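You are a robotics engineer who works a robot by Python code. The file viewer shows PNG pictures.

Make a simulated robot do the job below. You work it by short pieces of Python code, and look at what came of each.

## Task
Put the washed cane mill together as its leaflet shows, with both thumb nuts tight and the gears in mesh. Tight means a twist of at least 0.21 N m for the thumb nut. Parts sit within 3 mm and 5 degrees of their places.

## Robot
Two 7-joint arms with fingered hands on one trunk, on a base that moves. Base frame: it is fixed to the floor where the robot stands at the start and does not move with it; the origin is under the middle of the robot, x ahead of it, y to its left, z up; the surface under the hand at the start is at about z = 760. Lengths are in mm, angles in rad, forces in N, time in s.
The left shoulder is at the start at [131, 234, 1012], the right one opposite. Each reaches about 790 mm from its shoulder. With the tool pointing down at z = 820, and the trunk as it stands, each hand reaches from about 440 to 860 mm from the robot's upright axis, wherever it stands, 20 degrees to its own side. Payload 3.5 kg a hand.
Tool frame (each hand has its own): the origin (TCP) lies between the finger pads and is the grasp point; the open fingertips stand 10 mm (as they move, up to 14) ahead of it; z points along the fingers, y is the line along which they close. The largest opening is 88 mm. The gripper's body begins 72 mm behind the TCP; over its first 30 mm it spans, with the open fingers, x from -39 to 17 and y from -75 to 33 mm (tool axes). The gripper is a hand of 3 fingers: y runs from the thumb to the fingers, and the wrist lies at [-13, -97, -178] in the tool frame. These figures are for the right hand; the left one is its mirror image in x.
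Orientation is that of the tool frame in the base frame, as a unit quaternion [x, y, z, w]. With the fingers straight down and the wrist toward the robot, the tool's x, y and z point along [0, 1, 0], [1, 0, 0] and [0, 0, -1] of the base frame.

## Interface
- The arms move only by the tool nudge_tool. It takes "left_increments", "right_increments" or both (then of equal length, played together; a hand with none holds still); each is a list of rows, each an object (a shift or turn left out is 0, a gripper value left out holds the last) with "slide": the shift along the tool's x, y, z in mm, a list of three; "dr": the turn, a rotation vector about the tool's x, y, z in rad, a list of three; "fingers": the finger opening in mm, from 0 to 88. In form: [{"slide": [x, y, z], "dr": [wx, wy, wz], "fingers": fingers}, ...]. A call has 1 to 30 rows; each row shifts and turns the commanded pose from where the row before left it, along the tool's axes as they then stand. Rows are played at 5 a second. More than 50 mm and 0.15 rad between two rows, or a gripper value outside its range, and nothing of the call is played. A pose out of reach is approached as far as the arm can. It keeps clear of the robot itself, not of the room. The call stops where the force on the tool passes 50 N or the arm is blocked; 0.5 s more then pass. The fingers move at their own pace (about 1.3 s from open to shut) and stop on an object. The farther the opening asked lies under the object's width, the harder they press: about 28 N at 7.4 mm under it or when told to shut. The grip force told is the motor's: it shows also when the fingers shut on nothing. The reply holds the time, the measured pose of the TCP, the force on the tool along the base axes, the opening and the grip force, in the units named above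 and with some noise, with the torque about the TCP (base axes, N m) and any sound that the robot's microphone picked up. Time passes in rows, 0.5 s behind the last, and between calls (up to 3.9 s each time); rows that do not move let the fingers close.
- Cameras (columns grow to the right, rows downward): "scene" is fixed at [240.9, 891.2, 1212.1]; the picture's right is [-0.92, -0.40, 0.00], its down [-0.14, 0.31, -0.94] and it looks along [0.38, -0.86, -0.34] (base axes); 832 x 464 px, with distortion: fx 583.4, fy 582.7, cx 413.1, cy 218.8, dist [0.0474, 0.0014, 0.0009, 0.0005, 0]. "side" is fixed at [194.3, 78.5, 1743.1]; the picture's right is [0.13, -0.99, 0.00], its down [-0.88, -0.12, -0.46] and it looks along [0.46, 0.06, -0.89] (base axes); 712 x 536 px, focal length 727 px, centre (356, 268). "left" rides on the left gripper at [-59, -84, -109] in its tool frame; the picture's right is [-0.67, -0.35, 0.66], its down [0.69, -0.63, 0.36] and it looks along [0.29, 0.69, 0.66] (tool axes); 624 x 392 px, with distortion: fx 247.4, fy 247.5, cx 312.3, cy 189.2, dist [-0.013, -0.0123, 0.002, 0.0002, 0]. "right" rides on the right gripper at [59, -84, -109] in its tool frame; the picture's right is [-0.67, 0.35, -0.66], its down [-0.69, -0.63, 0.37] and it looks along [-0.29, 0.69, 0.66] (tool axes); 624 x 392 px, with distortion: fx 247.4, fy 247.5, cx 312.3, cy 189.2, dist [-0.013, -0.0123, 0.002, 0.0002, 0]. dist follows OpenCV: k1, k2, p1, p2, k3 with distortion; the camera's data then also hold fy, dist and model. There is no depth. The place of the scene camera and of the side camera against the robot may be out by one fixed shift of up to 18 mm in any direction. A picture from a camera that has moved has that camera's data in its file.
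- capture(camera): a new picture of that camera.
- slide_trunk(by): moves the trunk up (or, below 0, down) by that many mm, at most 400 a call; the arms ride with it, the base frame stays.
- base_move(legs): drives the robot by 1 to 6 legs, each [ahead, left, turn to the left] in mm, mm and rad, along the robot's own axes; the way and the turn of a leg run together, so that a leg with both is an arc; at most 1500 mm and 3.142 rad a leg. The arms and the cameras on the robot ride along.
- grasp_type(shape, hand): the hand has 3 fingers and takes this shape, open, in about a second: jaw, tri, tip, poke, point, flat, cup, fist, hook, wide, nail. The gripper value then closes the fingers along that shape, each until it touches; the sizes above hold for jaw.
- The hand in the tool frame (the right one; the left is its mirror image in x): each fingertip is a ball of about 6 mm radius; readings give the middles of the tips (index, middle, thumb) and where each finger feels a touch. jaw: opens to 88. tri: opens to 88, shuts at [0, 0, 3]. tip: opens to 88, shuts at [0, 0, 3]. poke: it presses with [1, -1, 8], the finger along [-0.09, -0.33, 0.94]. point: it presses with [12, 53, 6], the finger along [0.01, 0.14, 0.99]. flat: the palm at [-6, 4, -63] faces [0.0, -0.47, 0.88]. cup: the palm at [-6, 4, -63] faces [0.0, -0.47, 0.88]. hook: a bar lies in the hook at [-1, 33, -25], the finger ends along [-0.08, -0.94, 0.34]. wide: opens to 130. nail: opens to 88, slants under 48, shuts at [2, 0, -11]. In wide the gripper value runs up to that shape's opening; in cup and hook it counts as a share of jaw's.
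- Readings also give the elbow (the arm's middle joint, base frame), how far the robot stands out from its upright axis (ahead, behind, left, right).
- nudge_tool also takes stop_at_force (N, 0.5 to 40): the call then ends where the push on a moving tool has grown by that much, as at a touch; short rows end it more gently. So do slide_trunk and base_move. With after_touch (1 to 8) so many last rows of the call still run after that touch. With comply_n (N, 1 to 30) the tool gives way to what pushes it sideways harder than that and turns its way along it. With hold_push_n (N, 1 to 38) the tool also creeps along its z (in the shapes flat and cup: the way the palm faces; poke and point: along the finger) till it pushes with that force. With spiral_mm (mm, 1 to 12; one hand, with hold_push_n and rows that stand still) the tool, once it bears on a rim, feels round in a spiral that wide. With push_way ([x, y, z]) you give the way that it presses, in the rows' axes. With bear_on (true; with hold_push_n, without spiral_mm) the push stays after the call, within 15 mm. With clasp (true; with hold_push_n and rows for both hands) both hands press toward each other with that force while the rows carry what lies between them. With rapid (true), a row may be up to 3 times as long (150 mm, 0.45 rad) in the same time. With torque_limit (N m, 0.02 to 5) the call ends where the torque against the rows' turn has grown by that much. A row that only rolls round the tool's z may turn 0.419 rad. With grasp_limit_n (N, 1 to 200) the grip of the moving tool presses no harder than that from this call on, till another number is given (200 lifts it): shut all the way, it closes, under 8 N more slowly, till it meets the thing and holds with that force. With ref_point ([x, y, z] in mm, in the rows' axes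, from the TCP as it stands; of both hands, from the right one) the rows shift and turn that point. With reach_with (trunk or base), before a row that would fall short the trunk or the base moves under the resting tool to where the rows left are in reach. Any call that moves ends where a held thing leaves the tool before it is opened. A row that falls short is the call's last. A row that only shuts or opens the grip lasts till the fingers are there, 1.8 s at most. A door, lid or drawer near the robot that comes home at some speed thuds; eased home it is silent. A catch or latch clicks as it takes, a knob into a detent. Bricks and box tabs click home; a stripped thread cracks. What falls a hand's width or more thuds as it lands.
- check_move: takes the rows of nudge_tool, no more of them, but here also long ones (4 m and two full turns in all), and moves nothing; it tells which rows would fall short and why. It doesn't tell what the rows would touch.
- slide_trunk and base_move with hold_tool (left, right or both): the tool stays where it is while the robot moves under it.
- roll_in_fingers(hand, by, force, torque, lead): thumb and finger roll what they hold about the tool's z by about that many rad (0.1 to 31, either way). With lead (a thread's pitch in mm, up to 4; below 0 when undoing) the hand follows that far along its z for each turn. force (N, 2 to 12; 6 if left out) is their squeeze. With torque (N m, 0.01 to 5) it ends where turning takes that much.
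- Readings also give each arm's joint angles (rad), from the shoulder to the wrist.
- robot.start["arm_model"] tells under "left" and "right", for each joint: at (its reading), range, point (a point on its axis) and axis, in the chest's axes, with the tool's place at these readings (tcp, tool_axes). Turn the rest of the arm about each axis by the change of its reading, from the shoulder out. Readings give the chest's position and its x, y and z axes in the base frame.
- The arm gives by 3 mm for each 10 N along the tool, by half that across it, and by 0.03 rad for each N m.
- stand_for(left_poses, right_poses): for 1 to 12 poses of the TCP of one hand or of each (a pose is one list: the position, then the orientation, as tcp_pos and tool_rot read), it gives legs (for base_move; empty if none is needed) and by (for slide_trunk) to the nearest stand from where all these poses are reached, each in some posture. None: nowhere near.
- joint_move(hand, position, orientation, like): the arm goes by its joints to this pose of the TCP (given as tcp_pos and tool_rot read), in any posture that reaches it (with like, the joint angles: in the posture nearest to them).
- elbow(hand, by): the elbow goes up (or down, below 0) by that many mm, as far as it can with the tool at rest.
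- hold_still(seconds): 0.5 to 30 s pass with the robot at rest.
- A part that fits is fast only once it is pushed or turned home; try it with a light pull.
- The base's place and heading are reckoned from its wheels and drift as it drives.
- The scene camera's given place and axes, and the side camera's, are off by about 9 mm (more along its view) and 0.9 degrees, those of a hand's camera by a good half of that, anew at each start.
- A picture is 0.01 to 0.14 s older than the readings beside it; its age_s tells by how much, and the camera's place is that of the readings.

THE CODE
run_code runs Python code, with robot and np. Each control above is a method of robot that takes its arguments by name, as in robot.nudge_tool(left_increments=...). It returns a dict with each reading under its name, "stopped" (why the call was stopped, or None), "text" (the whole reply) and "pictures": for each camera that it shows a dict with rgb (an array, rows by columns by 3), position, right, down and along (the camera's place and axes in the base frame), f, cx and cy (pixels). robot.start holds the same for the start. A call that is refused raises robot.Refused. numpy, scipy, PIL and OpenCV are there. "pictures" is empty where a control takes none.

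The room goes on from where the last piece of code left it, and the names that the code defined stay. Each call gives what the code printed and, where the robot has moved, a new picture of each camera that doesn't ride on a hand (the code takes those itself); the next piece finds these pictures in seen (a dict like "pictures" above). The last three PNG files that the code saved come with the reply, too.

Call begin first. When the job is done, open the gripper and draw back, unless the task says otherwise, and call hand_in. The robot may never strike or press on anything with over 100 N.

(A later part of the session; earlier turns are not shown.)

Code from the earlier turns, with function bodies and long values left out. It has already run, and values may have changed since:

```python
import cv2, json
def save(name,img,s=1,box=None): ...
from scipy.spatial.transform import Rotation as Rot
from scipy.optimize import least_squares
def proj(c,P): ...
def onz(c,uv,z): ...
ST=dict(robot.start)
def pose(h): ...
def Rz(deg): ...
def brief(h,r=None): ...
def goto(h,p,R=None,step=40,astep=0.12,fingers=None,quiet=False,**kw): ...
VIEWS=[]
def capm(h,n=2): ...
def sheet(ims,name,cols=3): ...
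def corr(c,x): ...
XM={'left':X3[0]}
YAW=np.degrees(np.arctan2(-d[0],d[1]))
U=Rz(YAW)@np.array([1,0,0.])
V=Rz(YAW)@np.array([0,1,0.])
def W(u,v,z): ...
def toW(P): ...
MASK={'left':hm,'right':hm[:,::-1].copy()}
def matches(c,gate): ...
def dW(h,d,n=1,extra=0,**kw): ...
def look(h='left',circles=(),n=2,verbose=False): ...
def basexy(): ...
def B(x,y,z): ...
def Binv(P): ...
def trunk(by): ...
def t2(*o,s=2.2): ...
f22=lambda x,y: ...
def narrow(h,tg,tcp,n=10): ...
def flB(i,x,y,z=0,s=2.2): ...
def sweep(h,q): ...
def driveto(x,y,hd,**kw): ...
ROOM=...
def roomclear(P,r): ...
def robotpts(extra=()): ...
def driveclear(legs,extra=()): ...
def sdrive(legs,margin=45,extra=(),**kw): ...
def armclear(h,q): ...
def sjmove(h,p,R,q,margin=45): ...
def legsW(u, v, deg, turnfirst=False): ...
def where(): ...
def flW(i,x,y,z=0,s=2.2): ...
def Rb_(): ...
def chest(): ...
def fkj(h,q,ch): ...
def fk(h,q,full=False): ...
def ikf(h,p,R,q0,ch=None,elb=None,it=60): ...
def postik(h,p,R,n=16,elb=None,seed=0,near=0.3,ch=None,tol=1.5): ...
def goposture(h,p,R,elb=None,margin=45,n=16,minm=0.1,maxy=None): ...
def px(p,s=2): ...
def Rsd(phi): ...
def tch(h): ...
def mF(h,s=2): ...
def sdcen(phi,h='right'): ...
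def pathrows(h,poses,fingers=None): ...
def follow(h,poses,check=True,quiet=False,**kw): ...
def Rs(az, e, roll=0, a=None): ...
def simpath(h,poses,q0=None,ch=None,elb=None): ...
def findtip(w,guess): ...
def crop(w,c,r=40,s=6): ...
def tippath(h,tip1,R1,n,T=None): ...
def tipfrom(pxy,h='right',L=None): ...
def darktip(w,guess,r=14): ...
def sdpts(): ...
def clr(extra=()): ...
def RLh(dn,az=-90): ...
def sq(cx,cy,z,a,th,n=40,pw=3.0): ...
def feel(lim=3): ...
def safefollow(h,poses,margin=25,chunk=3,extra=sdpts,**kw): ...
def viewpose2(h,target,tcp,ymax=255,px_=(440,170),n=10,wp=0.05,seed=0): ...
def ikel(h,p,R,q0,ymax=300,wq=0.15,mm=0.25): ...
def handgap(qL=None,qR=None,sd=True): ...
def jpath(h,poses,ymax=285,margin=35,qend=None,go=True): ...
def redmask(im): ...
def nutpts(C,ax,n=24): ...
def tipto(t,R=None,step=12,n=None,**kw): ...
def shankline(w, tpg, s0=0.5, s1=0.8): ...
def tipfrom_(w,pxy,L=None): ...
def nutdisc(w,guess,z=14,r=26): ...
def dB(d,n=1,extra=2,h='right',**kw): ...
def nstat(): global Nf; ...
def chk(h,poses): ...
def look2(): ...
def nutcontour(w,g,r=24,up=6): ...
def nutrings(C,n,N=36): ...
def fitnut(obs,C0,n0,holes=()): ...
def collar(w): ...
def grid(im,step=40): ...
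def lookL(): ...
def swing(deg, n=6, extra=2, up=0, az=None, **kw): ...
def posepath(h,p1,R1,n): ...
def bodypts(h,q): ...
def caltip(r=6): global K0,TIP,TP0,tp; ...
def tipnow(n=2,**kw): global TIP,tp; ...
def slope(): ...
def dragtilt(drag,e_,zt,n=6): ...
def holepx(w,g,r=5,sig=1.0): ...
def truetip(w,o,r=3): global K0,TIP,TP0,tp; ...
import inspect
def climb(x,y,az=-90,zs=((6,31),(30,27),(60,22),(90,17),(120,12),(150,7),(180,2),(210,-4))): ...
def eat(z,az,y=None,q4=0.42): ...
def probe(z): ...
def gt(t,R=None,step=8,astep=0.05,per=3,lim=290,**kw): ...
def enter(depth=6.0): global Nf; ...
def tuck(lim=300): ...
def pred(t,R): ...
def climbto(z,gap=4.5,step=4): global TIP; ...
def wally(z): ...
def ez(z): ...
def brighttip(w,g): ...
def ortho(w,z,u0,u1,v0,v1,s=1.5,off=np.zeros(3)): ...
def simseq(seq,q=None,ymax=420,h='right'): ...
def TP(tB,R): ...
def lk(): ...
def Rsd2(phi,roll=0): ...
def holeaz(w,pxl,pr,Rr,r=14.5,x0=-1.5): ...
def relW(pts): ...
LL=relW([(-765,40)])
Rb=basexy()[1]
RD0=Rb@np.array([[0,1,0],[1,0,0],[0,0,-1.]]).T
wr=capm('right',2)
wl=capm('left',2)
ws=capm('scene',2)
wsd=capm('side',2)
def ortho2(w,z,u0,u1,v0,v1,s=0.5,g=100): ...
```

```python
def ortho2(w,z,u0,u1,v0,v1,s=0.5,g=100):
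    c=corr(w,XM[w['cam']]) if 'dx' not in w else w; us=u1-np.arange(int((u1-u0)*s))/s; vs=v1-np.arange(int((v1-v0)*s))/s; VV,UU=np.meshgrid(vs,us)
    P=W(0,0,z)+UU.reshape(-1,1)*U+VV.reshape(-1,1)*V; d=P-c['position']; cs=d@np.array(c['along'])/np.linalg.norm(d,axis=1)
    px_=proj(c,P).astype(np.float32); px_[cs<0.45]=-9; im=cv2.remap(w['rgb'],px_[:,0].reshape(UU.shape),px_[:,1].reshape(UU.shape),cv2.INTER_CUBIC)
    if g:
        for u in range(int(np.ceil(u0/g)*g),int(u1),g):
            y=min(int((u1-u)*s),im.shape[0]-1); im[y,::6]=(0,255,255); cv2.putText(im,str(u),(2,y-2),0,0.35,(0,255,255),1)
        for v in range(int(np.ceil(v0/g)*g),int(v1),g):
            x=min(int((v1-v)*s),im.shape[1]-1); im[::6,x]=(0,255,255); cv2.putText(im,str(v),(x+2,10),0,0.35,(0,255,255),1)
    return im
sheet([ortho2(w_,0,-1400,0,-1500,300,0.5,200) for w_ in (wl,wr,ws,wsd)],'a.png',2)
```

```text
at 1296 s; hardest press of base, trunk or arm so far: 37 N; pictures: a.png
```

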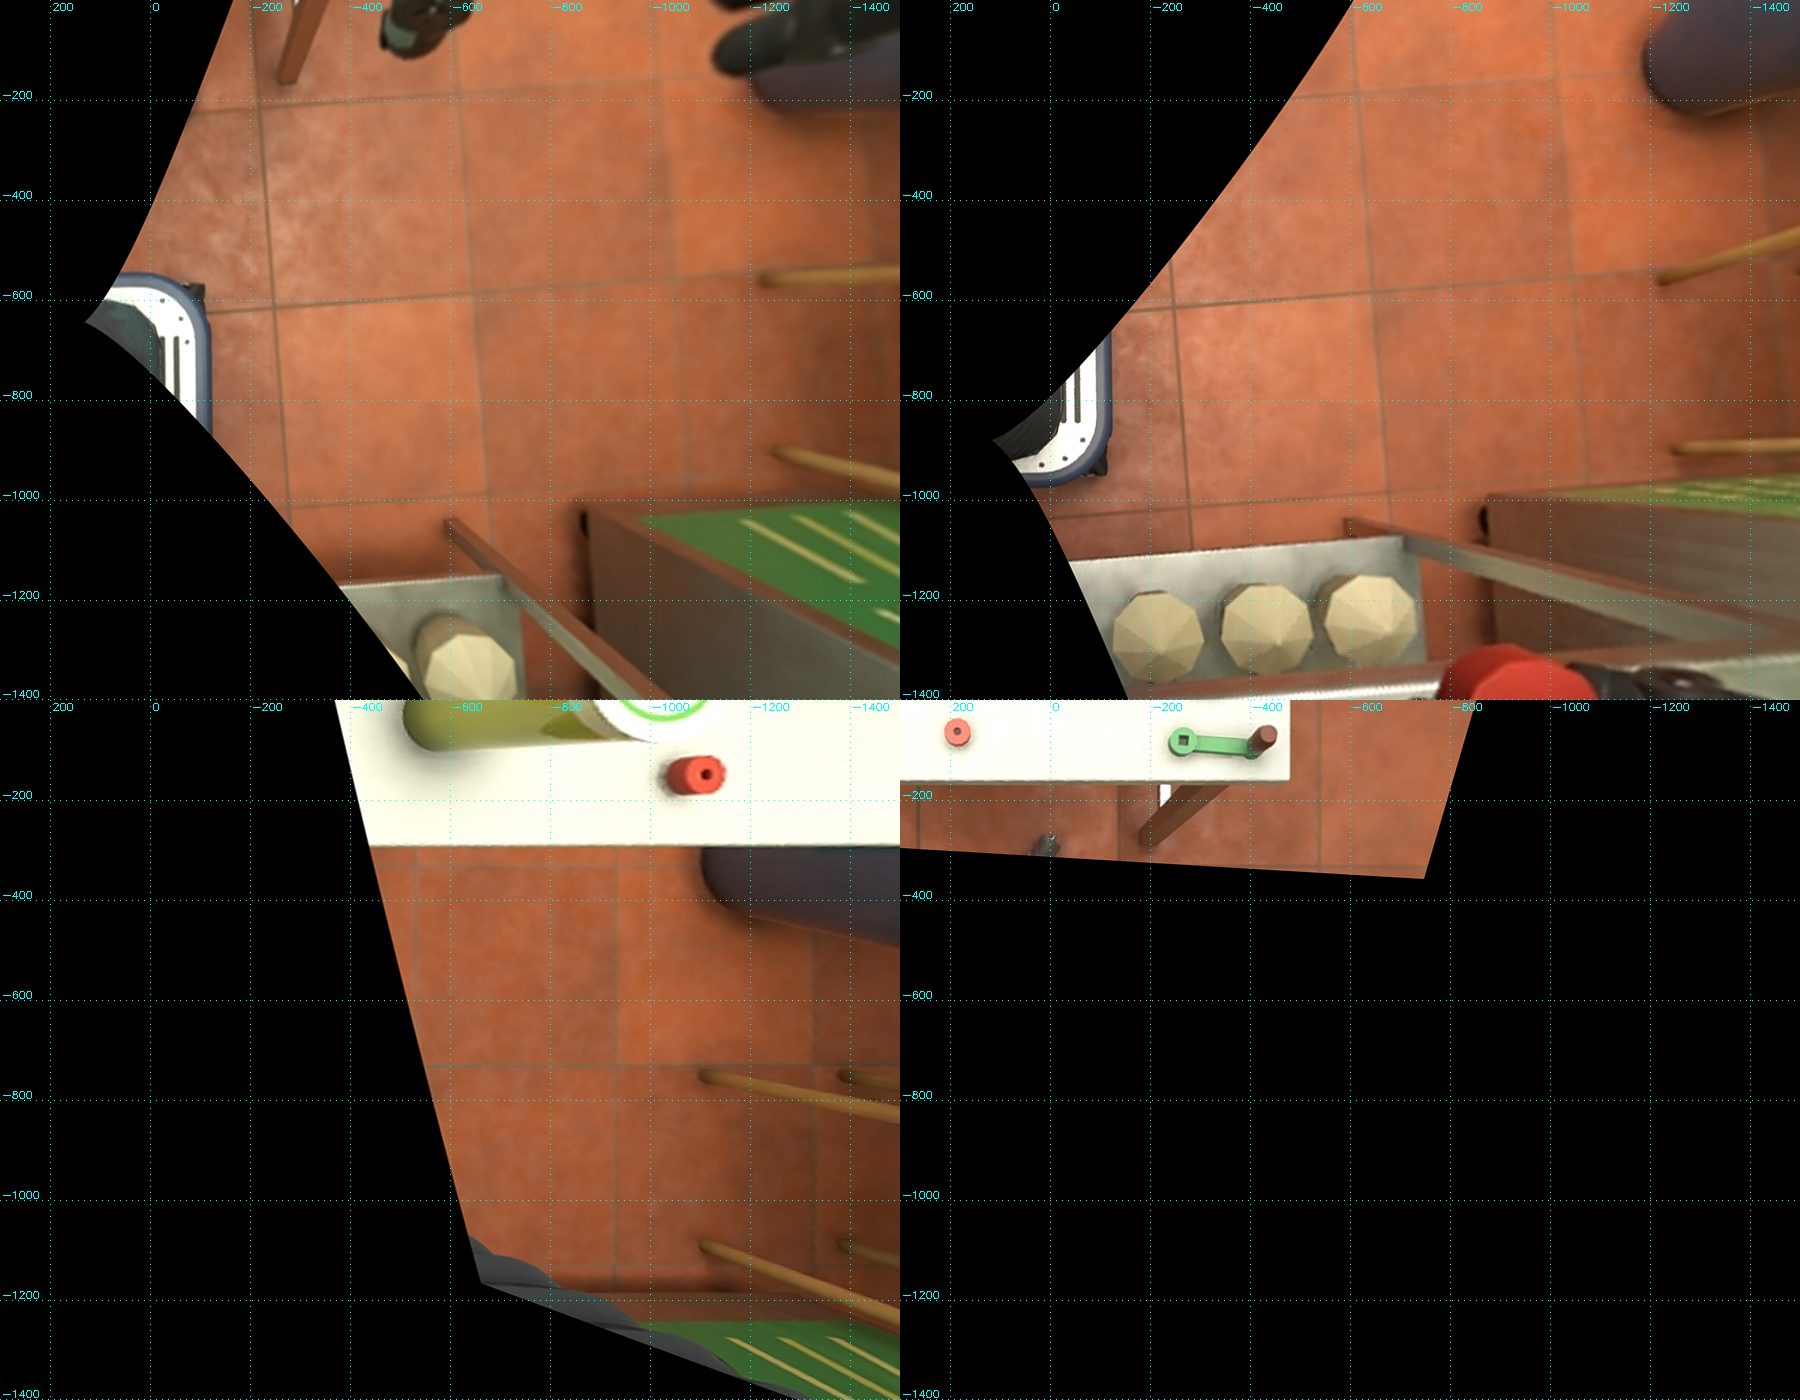

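```python
for k,v in ST.items():
    if 'leant' in k or k=='heard' or 'carried' in k: print(k,'|',v)
TO={'R':np.eye(3),'t':np.zeros(3)}   # odometry frame -> start frame
RAW={k:v for k,v in ST.items()}
KNOWN=('time_s','tcp_pos','tool_rot','ft_force','mean force','torque','grip_width','finger_force','_shape','fingertips','_touch','joint angles','_elbow','trunk travel','robot x, y','stands out','chest','hardest press','stops so far','joints allow','stopped in')
def _apply(keys):
    R,t=TO['R'],TO['t']
    for k in keys:
        v=RAW[k]
        if k.endswith('_tcp_pos') or k.endswith('_elbow') or k=='chest position': v=(R@np.array(v)+t).round(2).tolist()
        elif k.endswith('_tool_rot'): v=(Rot.from_matrix(R)*Rot.from_quat(v)).as_quat().tolist()
        elif k.endswith('_ft_force') or k.endswith('_mean force') or k in('left_torque','right_torque'): v=(R@np.array(v)).round(3 if 'torque' in k else 2).tolist()
        elif k=='chest axes': v=(np.array(v)@R.T).tolist()
        elif k=='robot x, y, heading': P=R@np.array([v[0],v[1],0])+t; v=[round(float(P[0]),2),round(float(P[1]),2),round(float(v[2]+np.arctan2(R[1,0],R[0,0])),5)]
        ST[k]=v
def upd(r):
    ks=[k for k in r if k!='pictures']
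    for h in('left','right'):
        if h+'_tcp_pos' in r and h+'_touch' not in r: RAW[h+'_touch']=None; ks.append(h+'_touch')
    for k in r:
        if k!='pictures': RAW[k]=r[k]
    _apply(ks)
    for ln in r['text'].split('\n'):
        if ln.strip() and not any(w in ln.split(':')[0] for w in KNOWN): print('   !!',ln[:300])
    return r
def nudge(h,rows,quiet=False,**kw):
    r=upd(robot.nudge_tool(**{h+'_increments':rows},**kw))
    if not quiet: brief(h)
    return r
def addT(dR,dt):
    TO['t']=dR@TO['t']+dt; TO['R']=dR@TO['R']; _apply(list(RAW))
def capm(h,n=2):
    cs=[robot.capture(camera=h)['pictures'][h] for i in range(n)]
    c=dict(cs[-1]); c['rgb']=np.round(np.mean([x['rgb'] for x in cs],0)).astype(np.uint8); c['cam']=h;c['id']=len(VIEWS)
    if h in('left','right'):
        c['position']=TO['R']@np.array(c['position'])+TO['t']
        for k in('right','down','along'): c[k]=TO['R']@np.array(c[k])
        c['tool']=pose(h); c['tips']=np.array(ST[h+'_fingertips'])
    VIEWS.append(c); return c
def jm(h,p,R,like=None):
    kw={} if like is None else {'like':[float(x) for x in like]}
    return upd(robot.joint_move(hand=h,position=[float(x) for x in TO['R'].T@(np.array(p)-TO['t'])],orientation=[float(x) for x in Rot.from_matrix(TO['R'].T@R).as_quat()],**kw))
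def jmove(h,p,R,like=None):
    r=jm(h,p,R,like); brief(h); print('   q',ST[h+'_joint angles'],'elbow',ST[h+'_elbow']); return r
src=inspect.getsource(jpath); i0=src.index('r=upd(robot.joint_move'); i1=src.index('\n',i0); exec(src[:i0]+'r=jm(h,p,R,q)'+src[i1:])
dR=Rz(-4.45); addT(dR,W(-732,-135,0)-dR@W(-617,-250,0)); where(); print(clr())
wr=capm('right',2); wl=capm('left',2)
sheet([ortho2(w_,0,-1400,0,-1500,300,0.5,200) for w_ in (wl,wr)],'a.png',2)
print(driveclear(legsW(-745,225,-93.6)[:1]+[[0,0,1.45]]))
```

```text
heard | thud, thud, thud
the right hand was carried 81.0 mm aside | 
the right hand was carried 83.0 mm aside | 
the left hand was carried 88.0 mm aside | 
the right hand was carried 44.0 mm aside | 
the right hand was carried 114.0 mm aside | 
the left forearm leant on something, up to 54 N | 
the left forearm leant on something, up to 21 N | 
the right forearm leant on something, up to 42 N | 
the right forearm leant on something, up to 10 N | 
the right forearm leant on something, up to 14 N | 
base uv [-854.  228.] hd -93.7
(106, 'counter')
(131, 'counter', 0, array([ -48., -302., 1034.]))
at 1296 s; hardest press of base, trunk or arm so far: 37 N; pictures: a.png
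```

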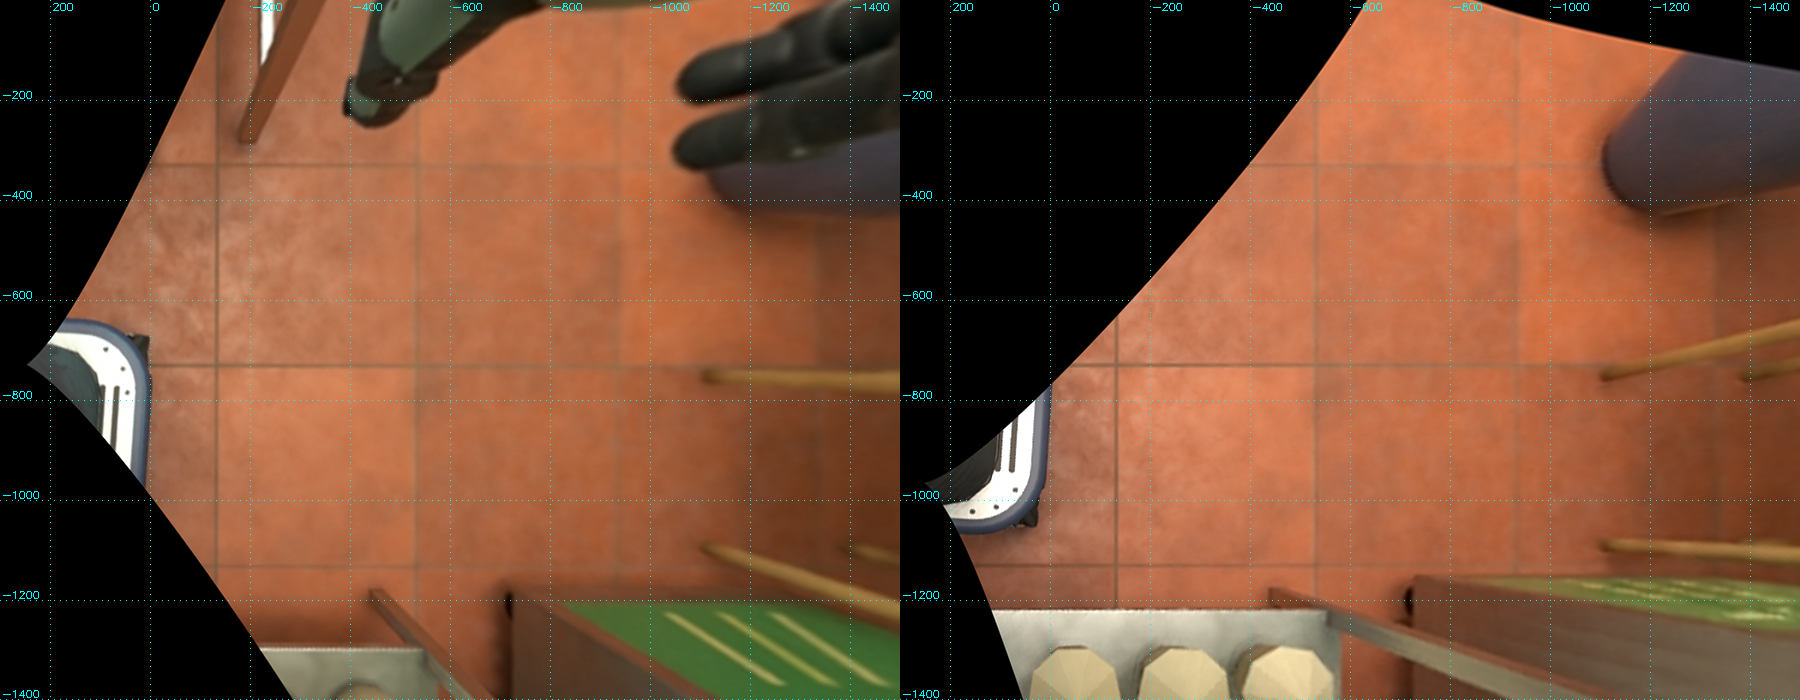

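```python
ROOM['roller']=((-385,-20,0),(-260,75,50)); ROOM['counter']=((-1700,-470,0),(-1170,1220,870))
r=sdrive(legsW(-755,225,0),margin=50); where()
r=sdrive(legsW(-730,30,0),margin=40); where(); Rb=basexy()[1]; RD0=Rb@np.array([[0,1,0],[1,0,0],[0,0,-1.]]).T; tch('right')
q_=jpath('right',[(B(440,-170,1000),Rz(10)@RD0)],ymax=380)
q_=jpath('left',[(B(440,170,1000),Rz(-10)@RD0)],ymax=380)
wr=capm('right',2); wl=capm('left',2); sheet([cv2.resize(w_['rgb'],None,fx=1.5,fy=1.5) for w_ in (wr,wl)],'b.png',2)
sheet([ortho2(w_,761,-400,100,-300,500,1.1,100) for w_ in (wl,wr,wsd)],'a.png',2)
```

```text
clearance (81, 'roller', 1, array([210., 195.,  40.]))
base [-38.23, 195.15, 0.18833] stop None [364.0, 250.0, 365.0, 364.0]
base uv [-748.  230.] hd 0.4
clearance (103, 'roller', 1, array([210.,  -0.,  40.]))
base [11.94, 0.67, 0.17533] stop None [364.0, 250.0, 363.0, 366.0]
base uv [-734.   29.] hd -0.3
   tips [[7.5, 17.0, 4.4], [-6.5, 15.5, 3.1], [0.6, -18.2, 3.0]] touch [[7.1, 12.7, 3.6], [-5.3, 11.5, 2.5], [1.3, -14.0, 3.0]] meanF [-0.01, 0.01, -0.22] w 19.0 gf 6.3
  wp 0 [ 0.23  0.19 -0.2   2.    0.73 -1.85  0.77] 0.0 [ 110. -288. 1041.] 202 table gap 258
right t 1305.3 B [ 440. -171. 1000.] elbow [ 110. -287. 1040.] q [0.218, 0.188, -0.192, 2.021, 0.738, -1.854, 0.757] w 19.0 gf 5.6
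  wp 0 [ 0.24  0.2  -0.21  2.    0.74 -1.84  0.77] 0.0 [ 110.  290. 1043.] 201 table gap 210
left t 1307.3 B [ 440.  169. 1000.] elbow [ 111.  292. 1044.] q [0.229, 0.194, -0.213, 2.012, 0.738, -1.854, 0.777] w 58.5 gf 0.0
at 1307 s; hardest press of base, trunk or arm so far: 37 N; pictures: scene, side, b.png, a.png
```

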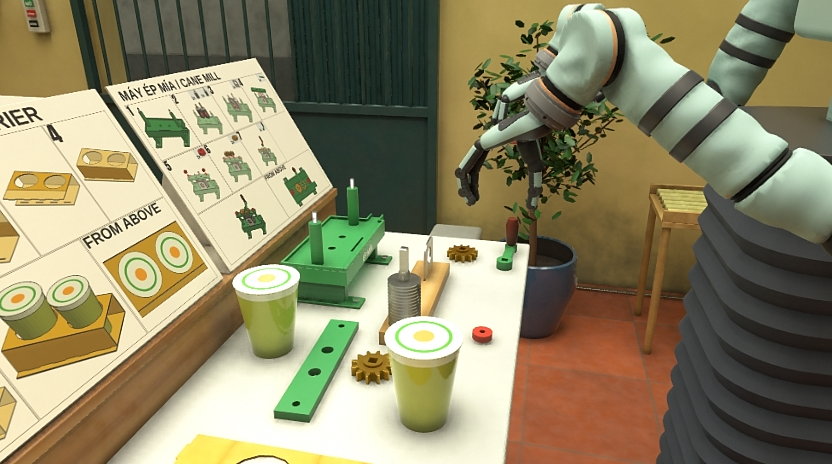

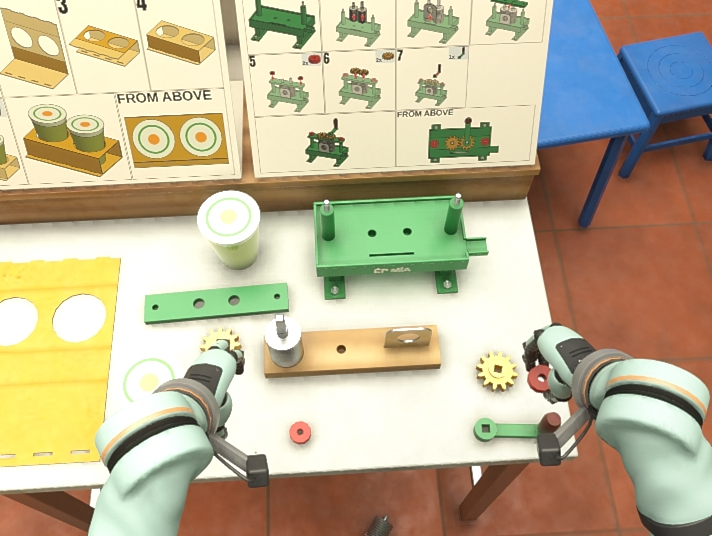

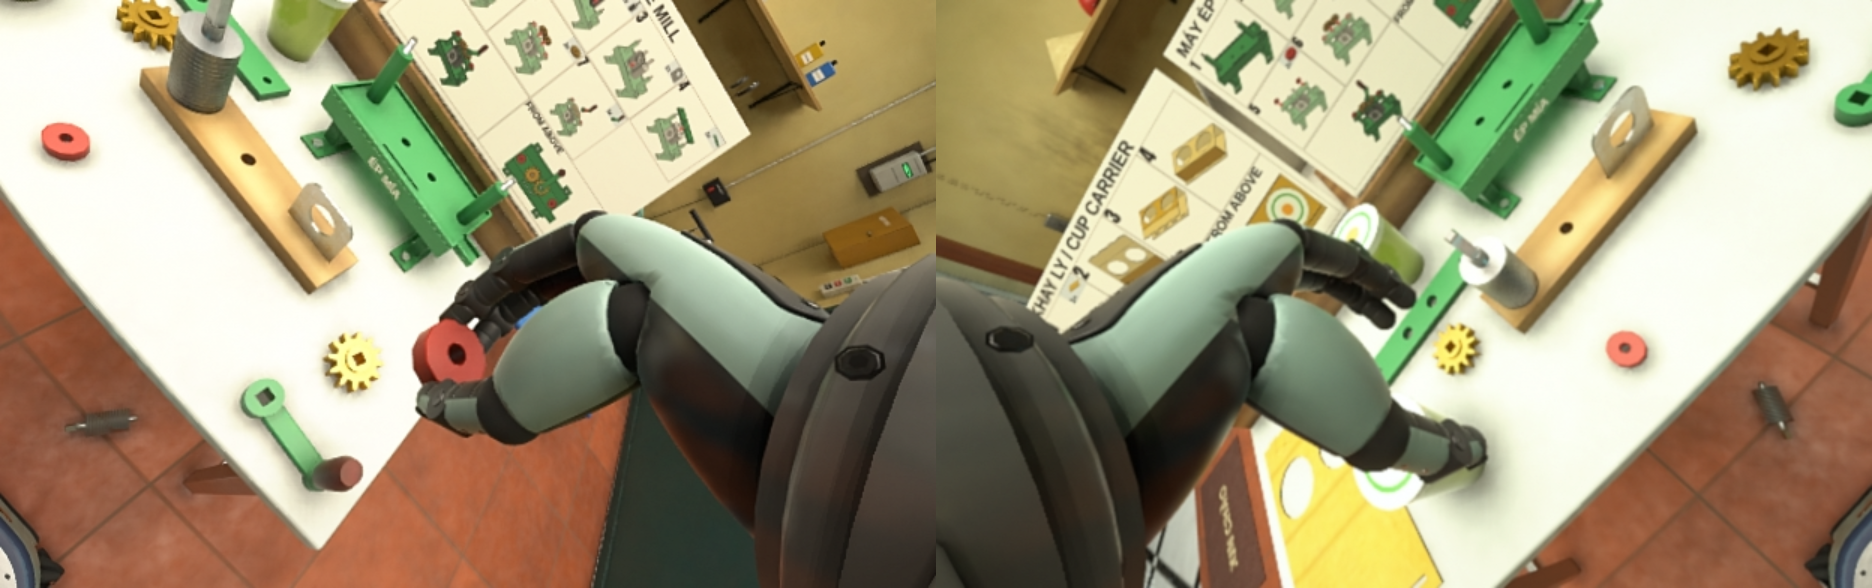

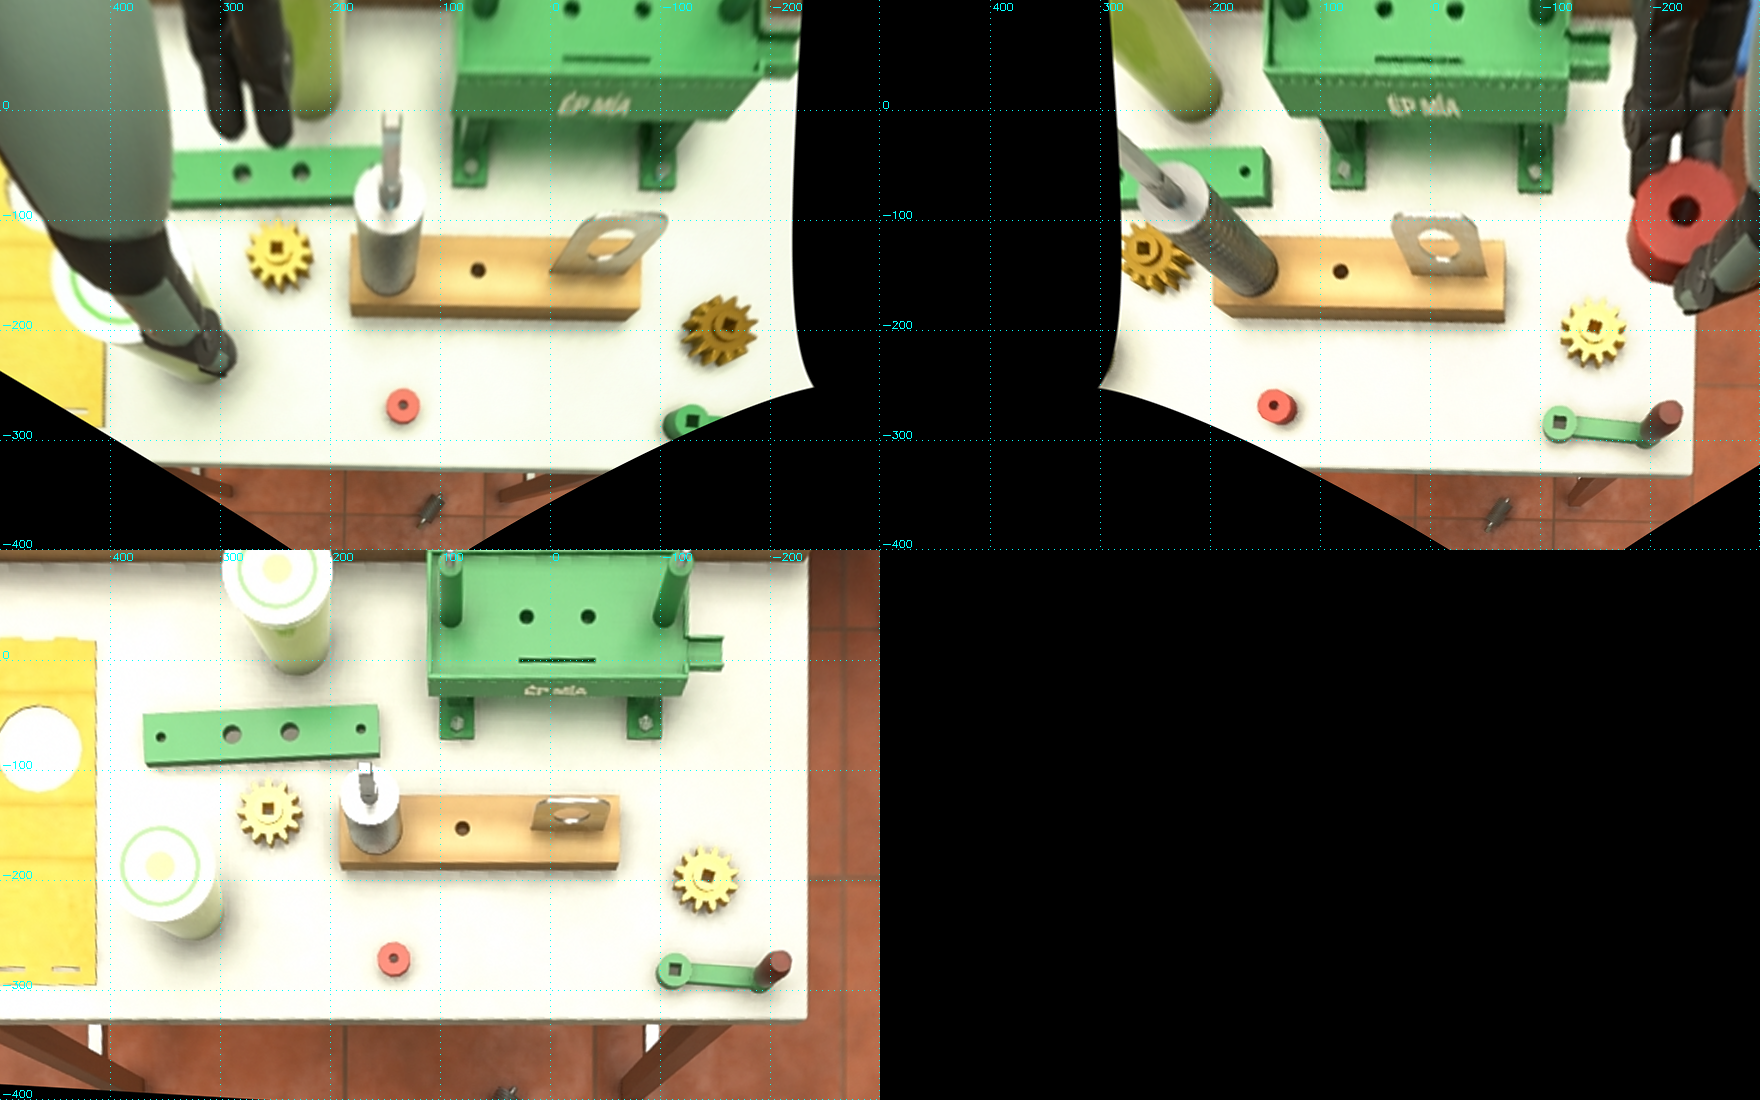

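```python
def reloc(hs=('left','right'),gates=(12,4,2),n=2):
    cs=[]
    for h in hs:
        c=capm(h,n); c0=corr(c,XM[h]); c0['mask']=MASK[h]; cs.append(c0)
    o=W(0,0,0)
    def mv(c,x):
        d=dict(c); R=Rz(x[2]); d['position']=R@(c['position']-o)+o+[x[0],x[1],0]
        for k in('right','down','along'): d[k]=R@np.array(c[k])
        return d
    x=np.zeros(3)
    for g in gates:
        M=[matches(mv(c,x),g) for c in cs]
        f=lambda x:np.concatenate([(proj(mv(c,x),P)-uv).ravel() for c,(P,uv) in zip(cs,M) if len(P)])
        x=least_squares(f,x,loss='cauchy',f_scale=max(0.5,g/4),x_scale=[1,1,0.2]).x
    print('reloc',x.round(2),[len(P) for P,uv in M],'med',np.median(np.abs(f(x))).round(2))
    if sum(len(P) for P,uv in M)>25:
        R=Rz(x[2]); addT(R,o+[x[0],x[1],0]-R@o)
    where(); return x
reloc()
q_=jpath('right',[(B(470,-190,1090),Rz(10)@RD0)],ymax=420); q_=jpath('left',[(B(470,190,1130),Rz(-10)@RD0)],ymax=420)
for k in range(2):
    r=upd(robot.slide_trunk(by=-100.)); print(r['stopped'],ST['trunk travel left (down, up)'],Binv(ST['chest position']).round(0),'L',Binv(pose('left')[0]).round(0),Binv(ST['left_elbow']).round(0),'R',Binv(pose('right')[0]).round(0),Binv(ST['right_elbow']).round(0))
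    if r['stopped']: break
tch('right')
```

```text
reloc [-2.45 11.58  1.04] [103, 63] med 0.23
base uv [-734.   28.] hd 0.7
  wp 0 [ 0.45  0.16 -0.02  2.02  0.99 -2.24  0.89] 0.0 [ 175. -270. 1070.] 223 table gap 244
right t 1308.5 B [ 470. -190. 1090.] elbow [ 179. -287. 1073.] q [0.449, 0.218, -0.065, 2.04, 1.035, -2.232, 0.962] w 19.4 gf 6.1
  wp 0 [ 0.55  0.16  0.    2.03  1.17 -2.44  1.02] 0.0 [ 200.  273. 1088.] 223 table gap 250
left t 1309.7 B [ 470.  191. 1129.] elbow [ 210.  371. 1127.] q [0.593, 0.541, -0.253, 2.056, 1.323, -2.183, 1.236] w 58.5 gf 0.1
None [-300.0, 155.0] [  -6.    1. 1224.] L [ 470.  191. 1031.] [ 230.  456. 1131.] R [ 470. -189.  990.] [ 187. -306.  969.]
None [-200.0, 255.0] [  28.    2. 1122.] L [471. 191. 932.] [ 257.  479. 1078.] R [ 470. -189.  892.] [ 221. -399.  907.]
   tips [[7.7, 16.2, 4.5], [-6.7, 15.4, 3.2], [0.2, -18.6, 1.6]] touch [[7.1, 12.7, 4.7], [-5.9, 11.9, 2.9], [0.4, -13.6, 2.2]] meanF [-0.01, 0.01, -0.22] w 19.4 gf 6.0
at 1313 s; hardest press of base, trunk or arm so far: 37 N; pictures: scene, side
```

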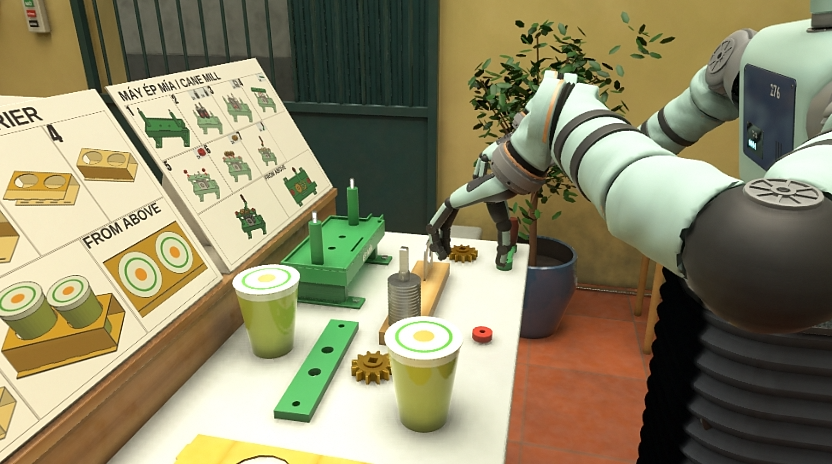

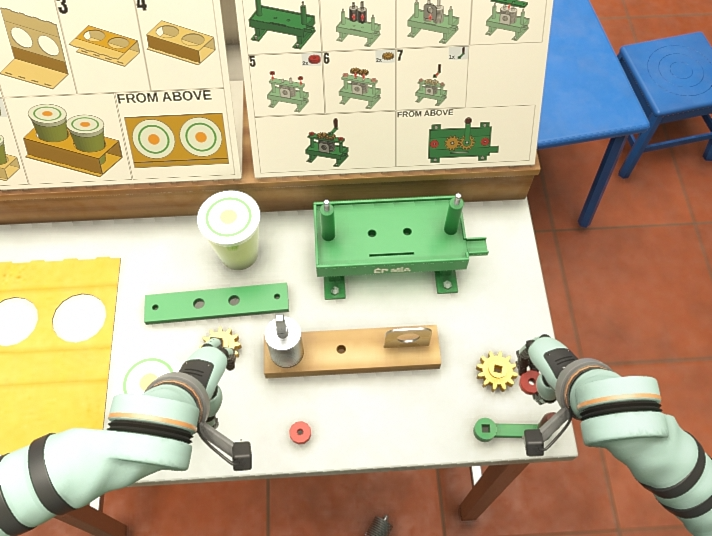

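```python
Rb=basexy()[1]
def RW(yaw=0): return Rz(yaw+YAW)@np.array([[0,1,0],[1,0,0],[0,0,-1.]]).T
N2=W(-118,-140,761); Rn=RW(10)
follow('right',posepath('right',N2+[0,0,110],Rn,4)+[(N2+[0,0,70],Rn),(N2+[0,0,30],Rn)],quiet=True); print(Binv(ST['right_elbow']))
r=goto('right',N2+[0,0,9],Rn,step=3,stop_at_force=2); tch('right')
nudge('right',[{'fingers':34},{},{'fingers':44},{}],quiet=True); dW('right',[0,0,60],n=3,extra=1)
wr=capm('right',2); save('a.png',wr['rgb'],2)
```

```text
[ 271.4  -340.17  911.6 ]
right t=1317.1 p [648.82 -56.03 772.4 ] yaw/pitch/roll [20.41  0.13 -0.22] F [-0.47  0.53  0.  ] T [0.   0.   0.02] w 18.1 gf 5.7  
   tips [[8.0, 15.3, 3.9], [-7.7, 13.7, 3.8], [0.1, -18.2, 4.2]] touch [[6.6, 12.7, 4.4], [-4.9, 11.4, 2.7], [1.1, -13.9, 3.3]] meanF [-0.01, 0.01, -0.22] w 18.1 gf 5.7
right t=1320.5 p [647.59 -54.75 830.9 ] yaw/pitch/roll [20.41  0.13 -0.22] F [-0.19  0.11 -0.3 ] T [-0.01 -0.03 -0.02] w 42.3 gf 0.0
at 1321 s; hardest press of base, trunk or arm so far: 37 N; pictures: scene, side, a.png
```

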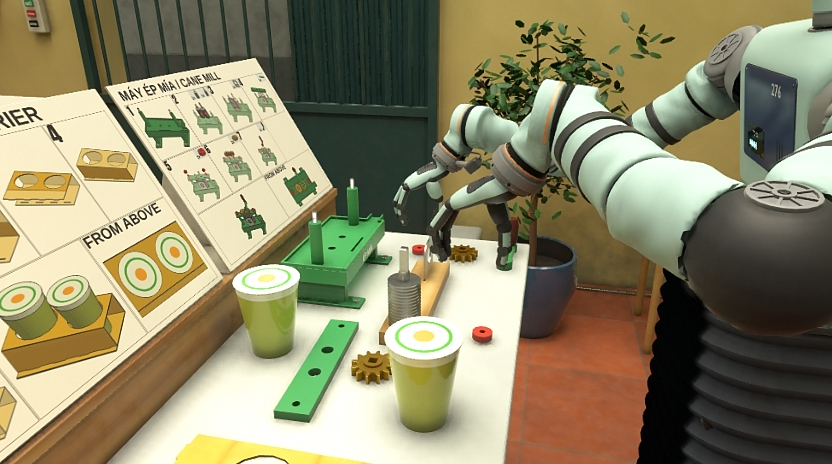

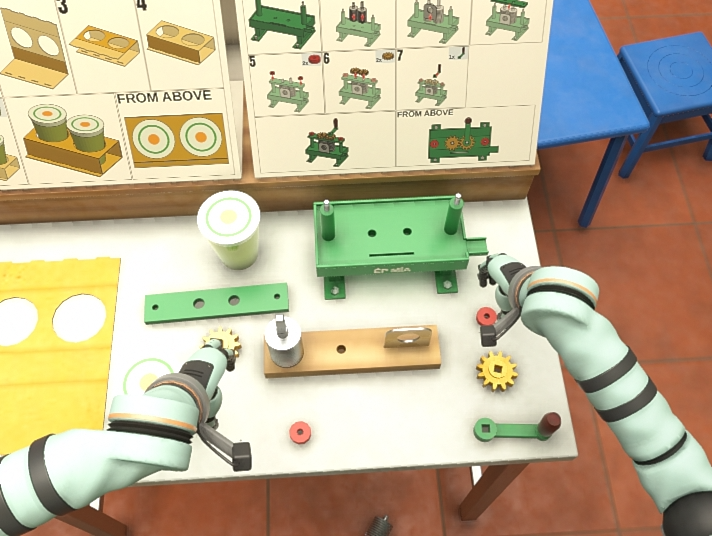

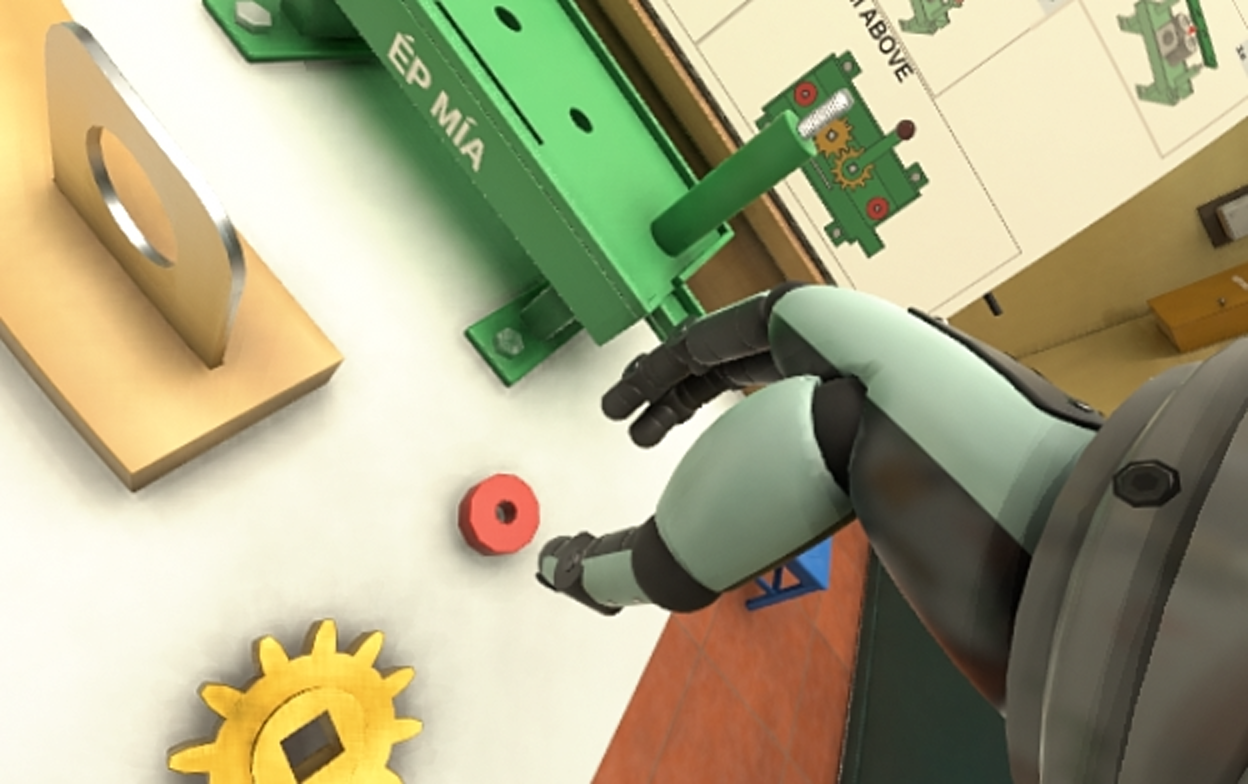

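```python
CV=[]
for (u,v,z),yaw in [((-225,-175,905),10),((-215,-215,905),60),((-240,-190,890),-25)]:
    follow('right',posepath('right',W(u,v,z),RW(yaw),4),quiet=True); nudge('right',[{},{}],quiet=True); CV.append(look('right',n=3,verbose=True)); print(Binv(ST['right_elbow']).round(0))
sheet([crop(c,proj(c,W(-288,-150,785))[0],100,3) for c in CV],'a.png',3)
sheet([ortho2(c,775,-330,-240,-225,-85,6,20) for c in CV],'b.png',2)
```

```text
loc 488 n 34 med 0.37 dpos [ 0.79 -0.15  0.54] drot [0.03 0.1  0.07]
[ 237. -404.  922.]
loc 489 n 71 med 0.38 dpos [ 1.21  0.2  -0.27] drot [0.01 0.08 0.07]
[ 238. -422.  940.]
loc 490 n 0 med -1.00 dpos [0. 0. 0.] drot [0. 0. 0.]
[ 242. -383.  910.]
at 1328 s; hardest press of base, trunk or arm so far: 37 N; pictures: scene, side, a.png, b.png
```

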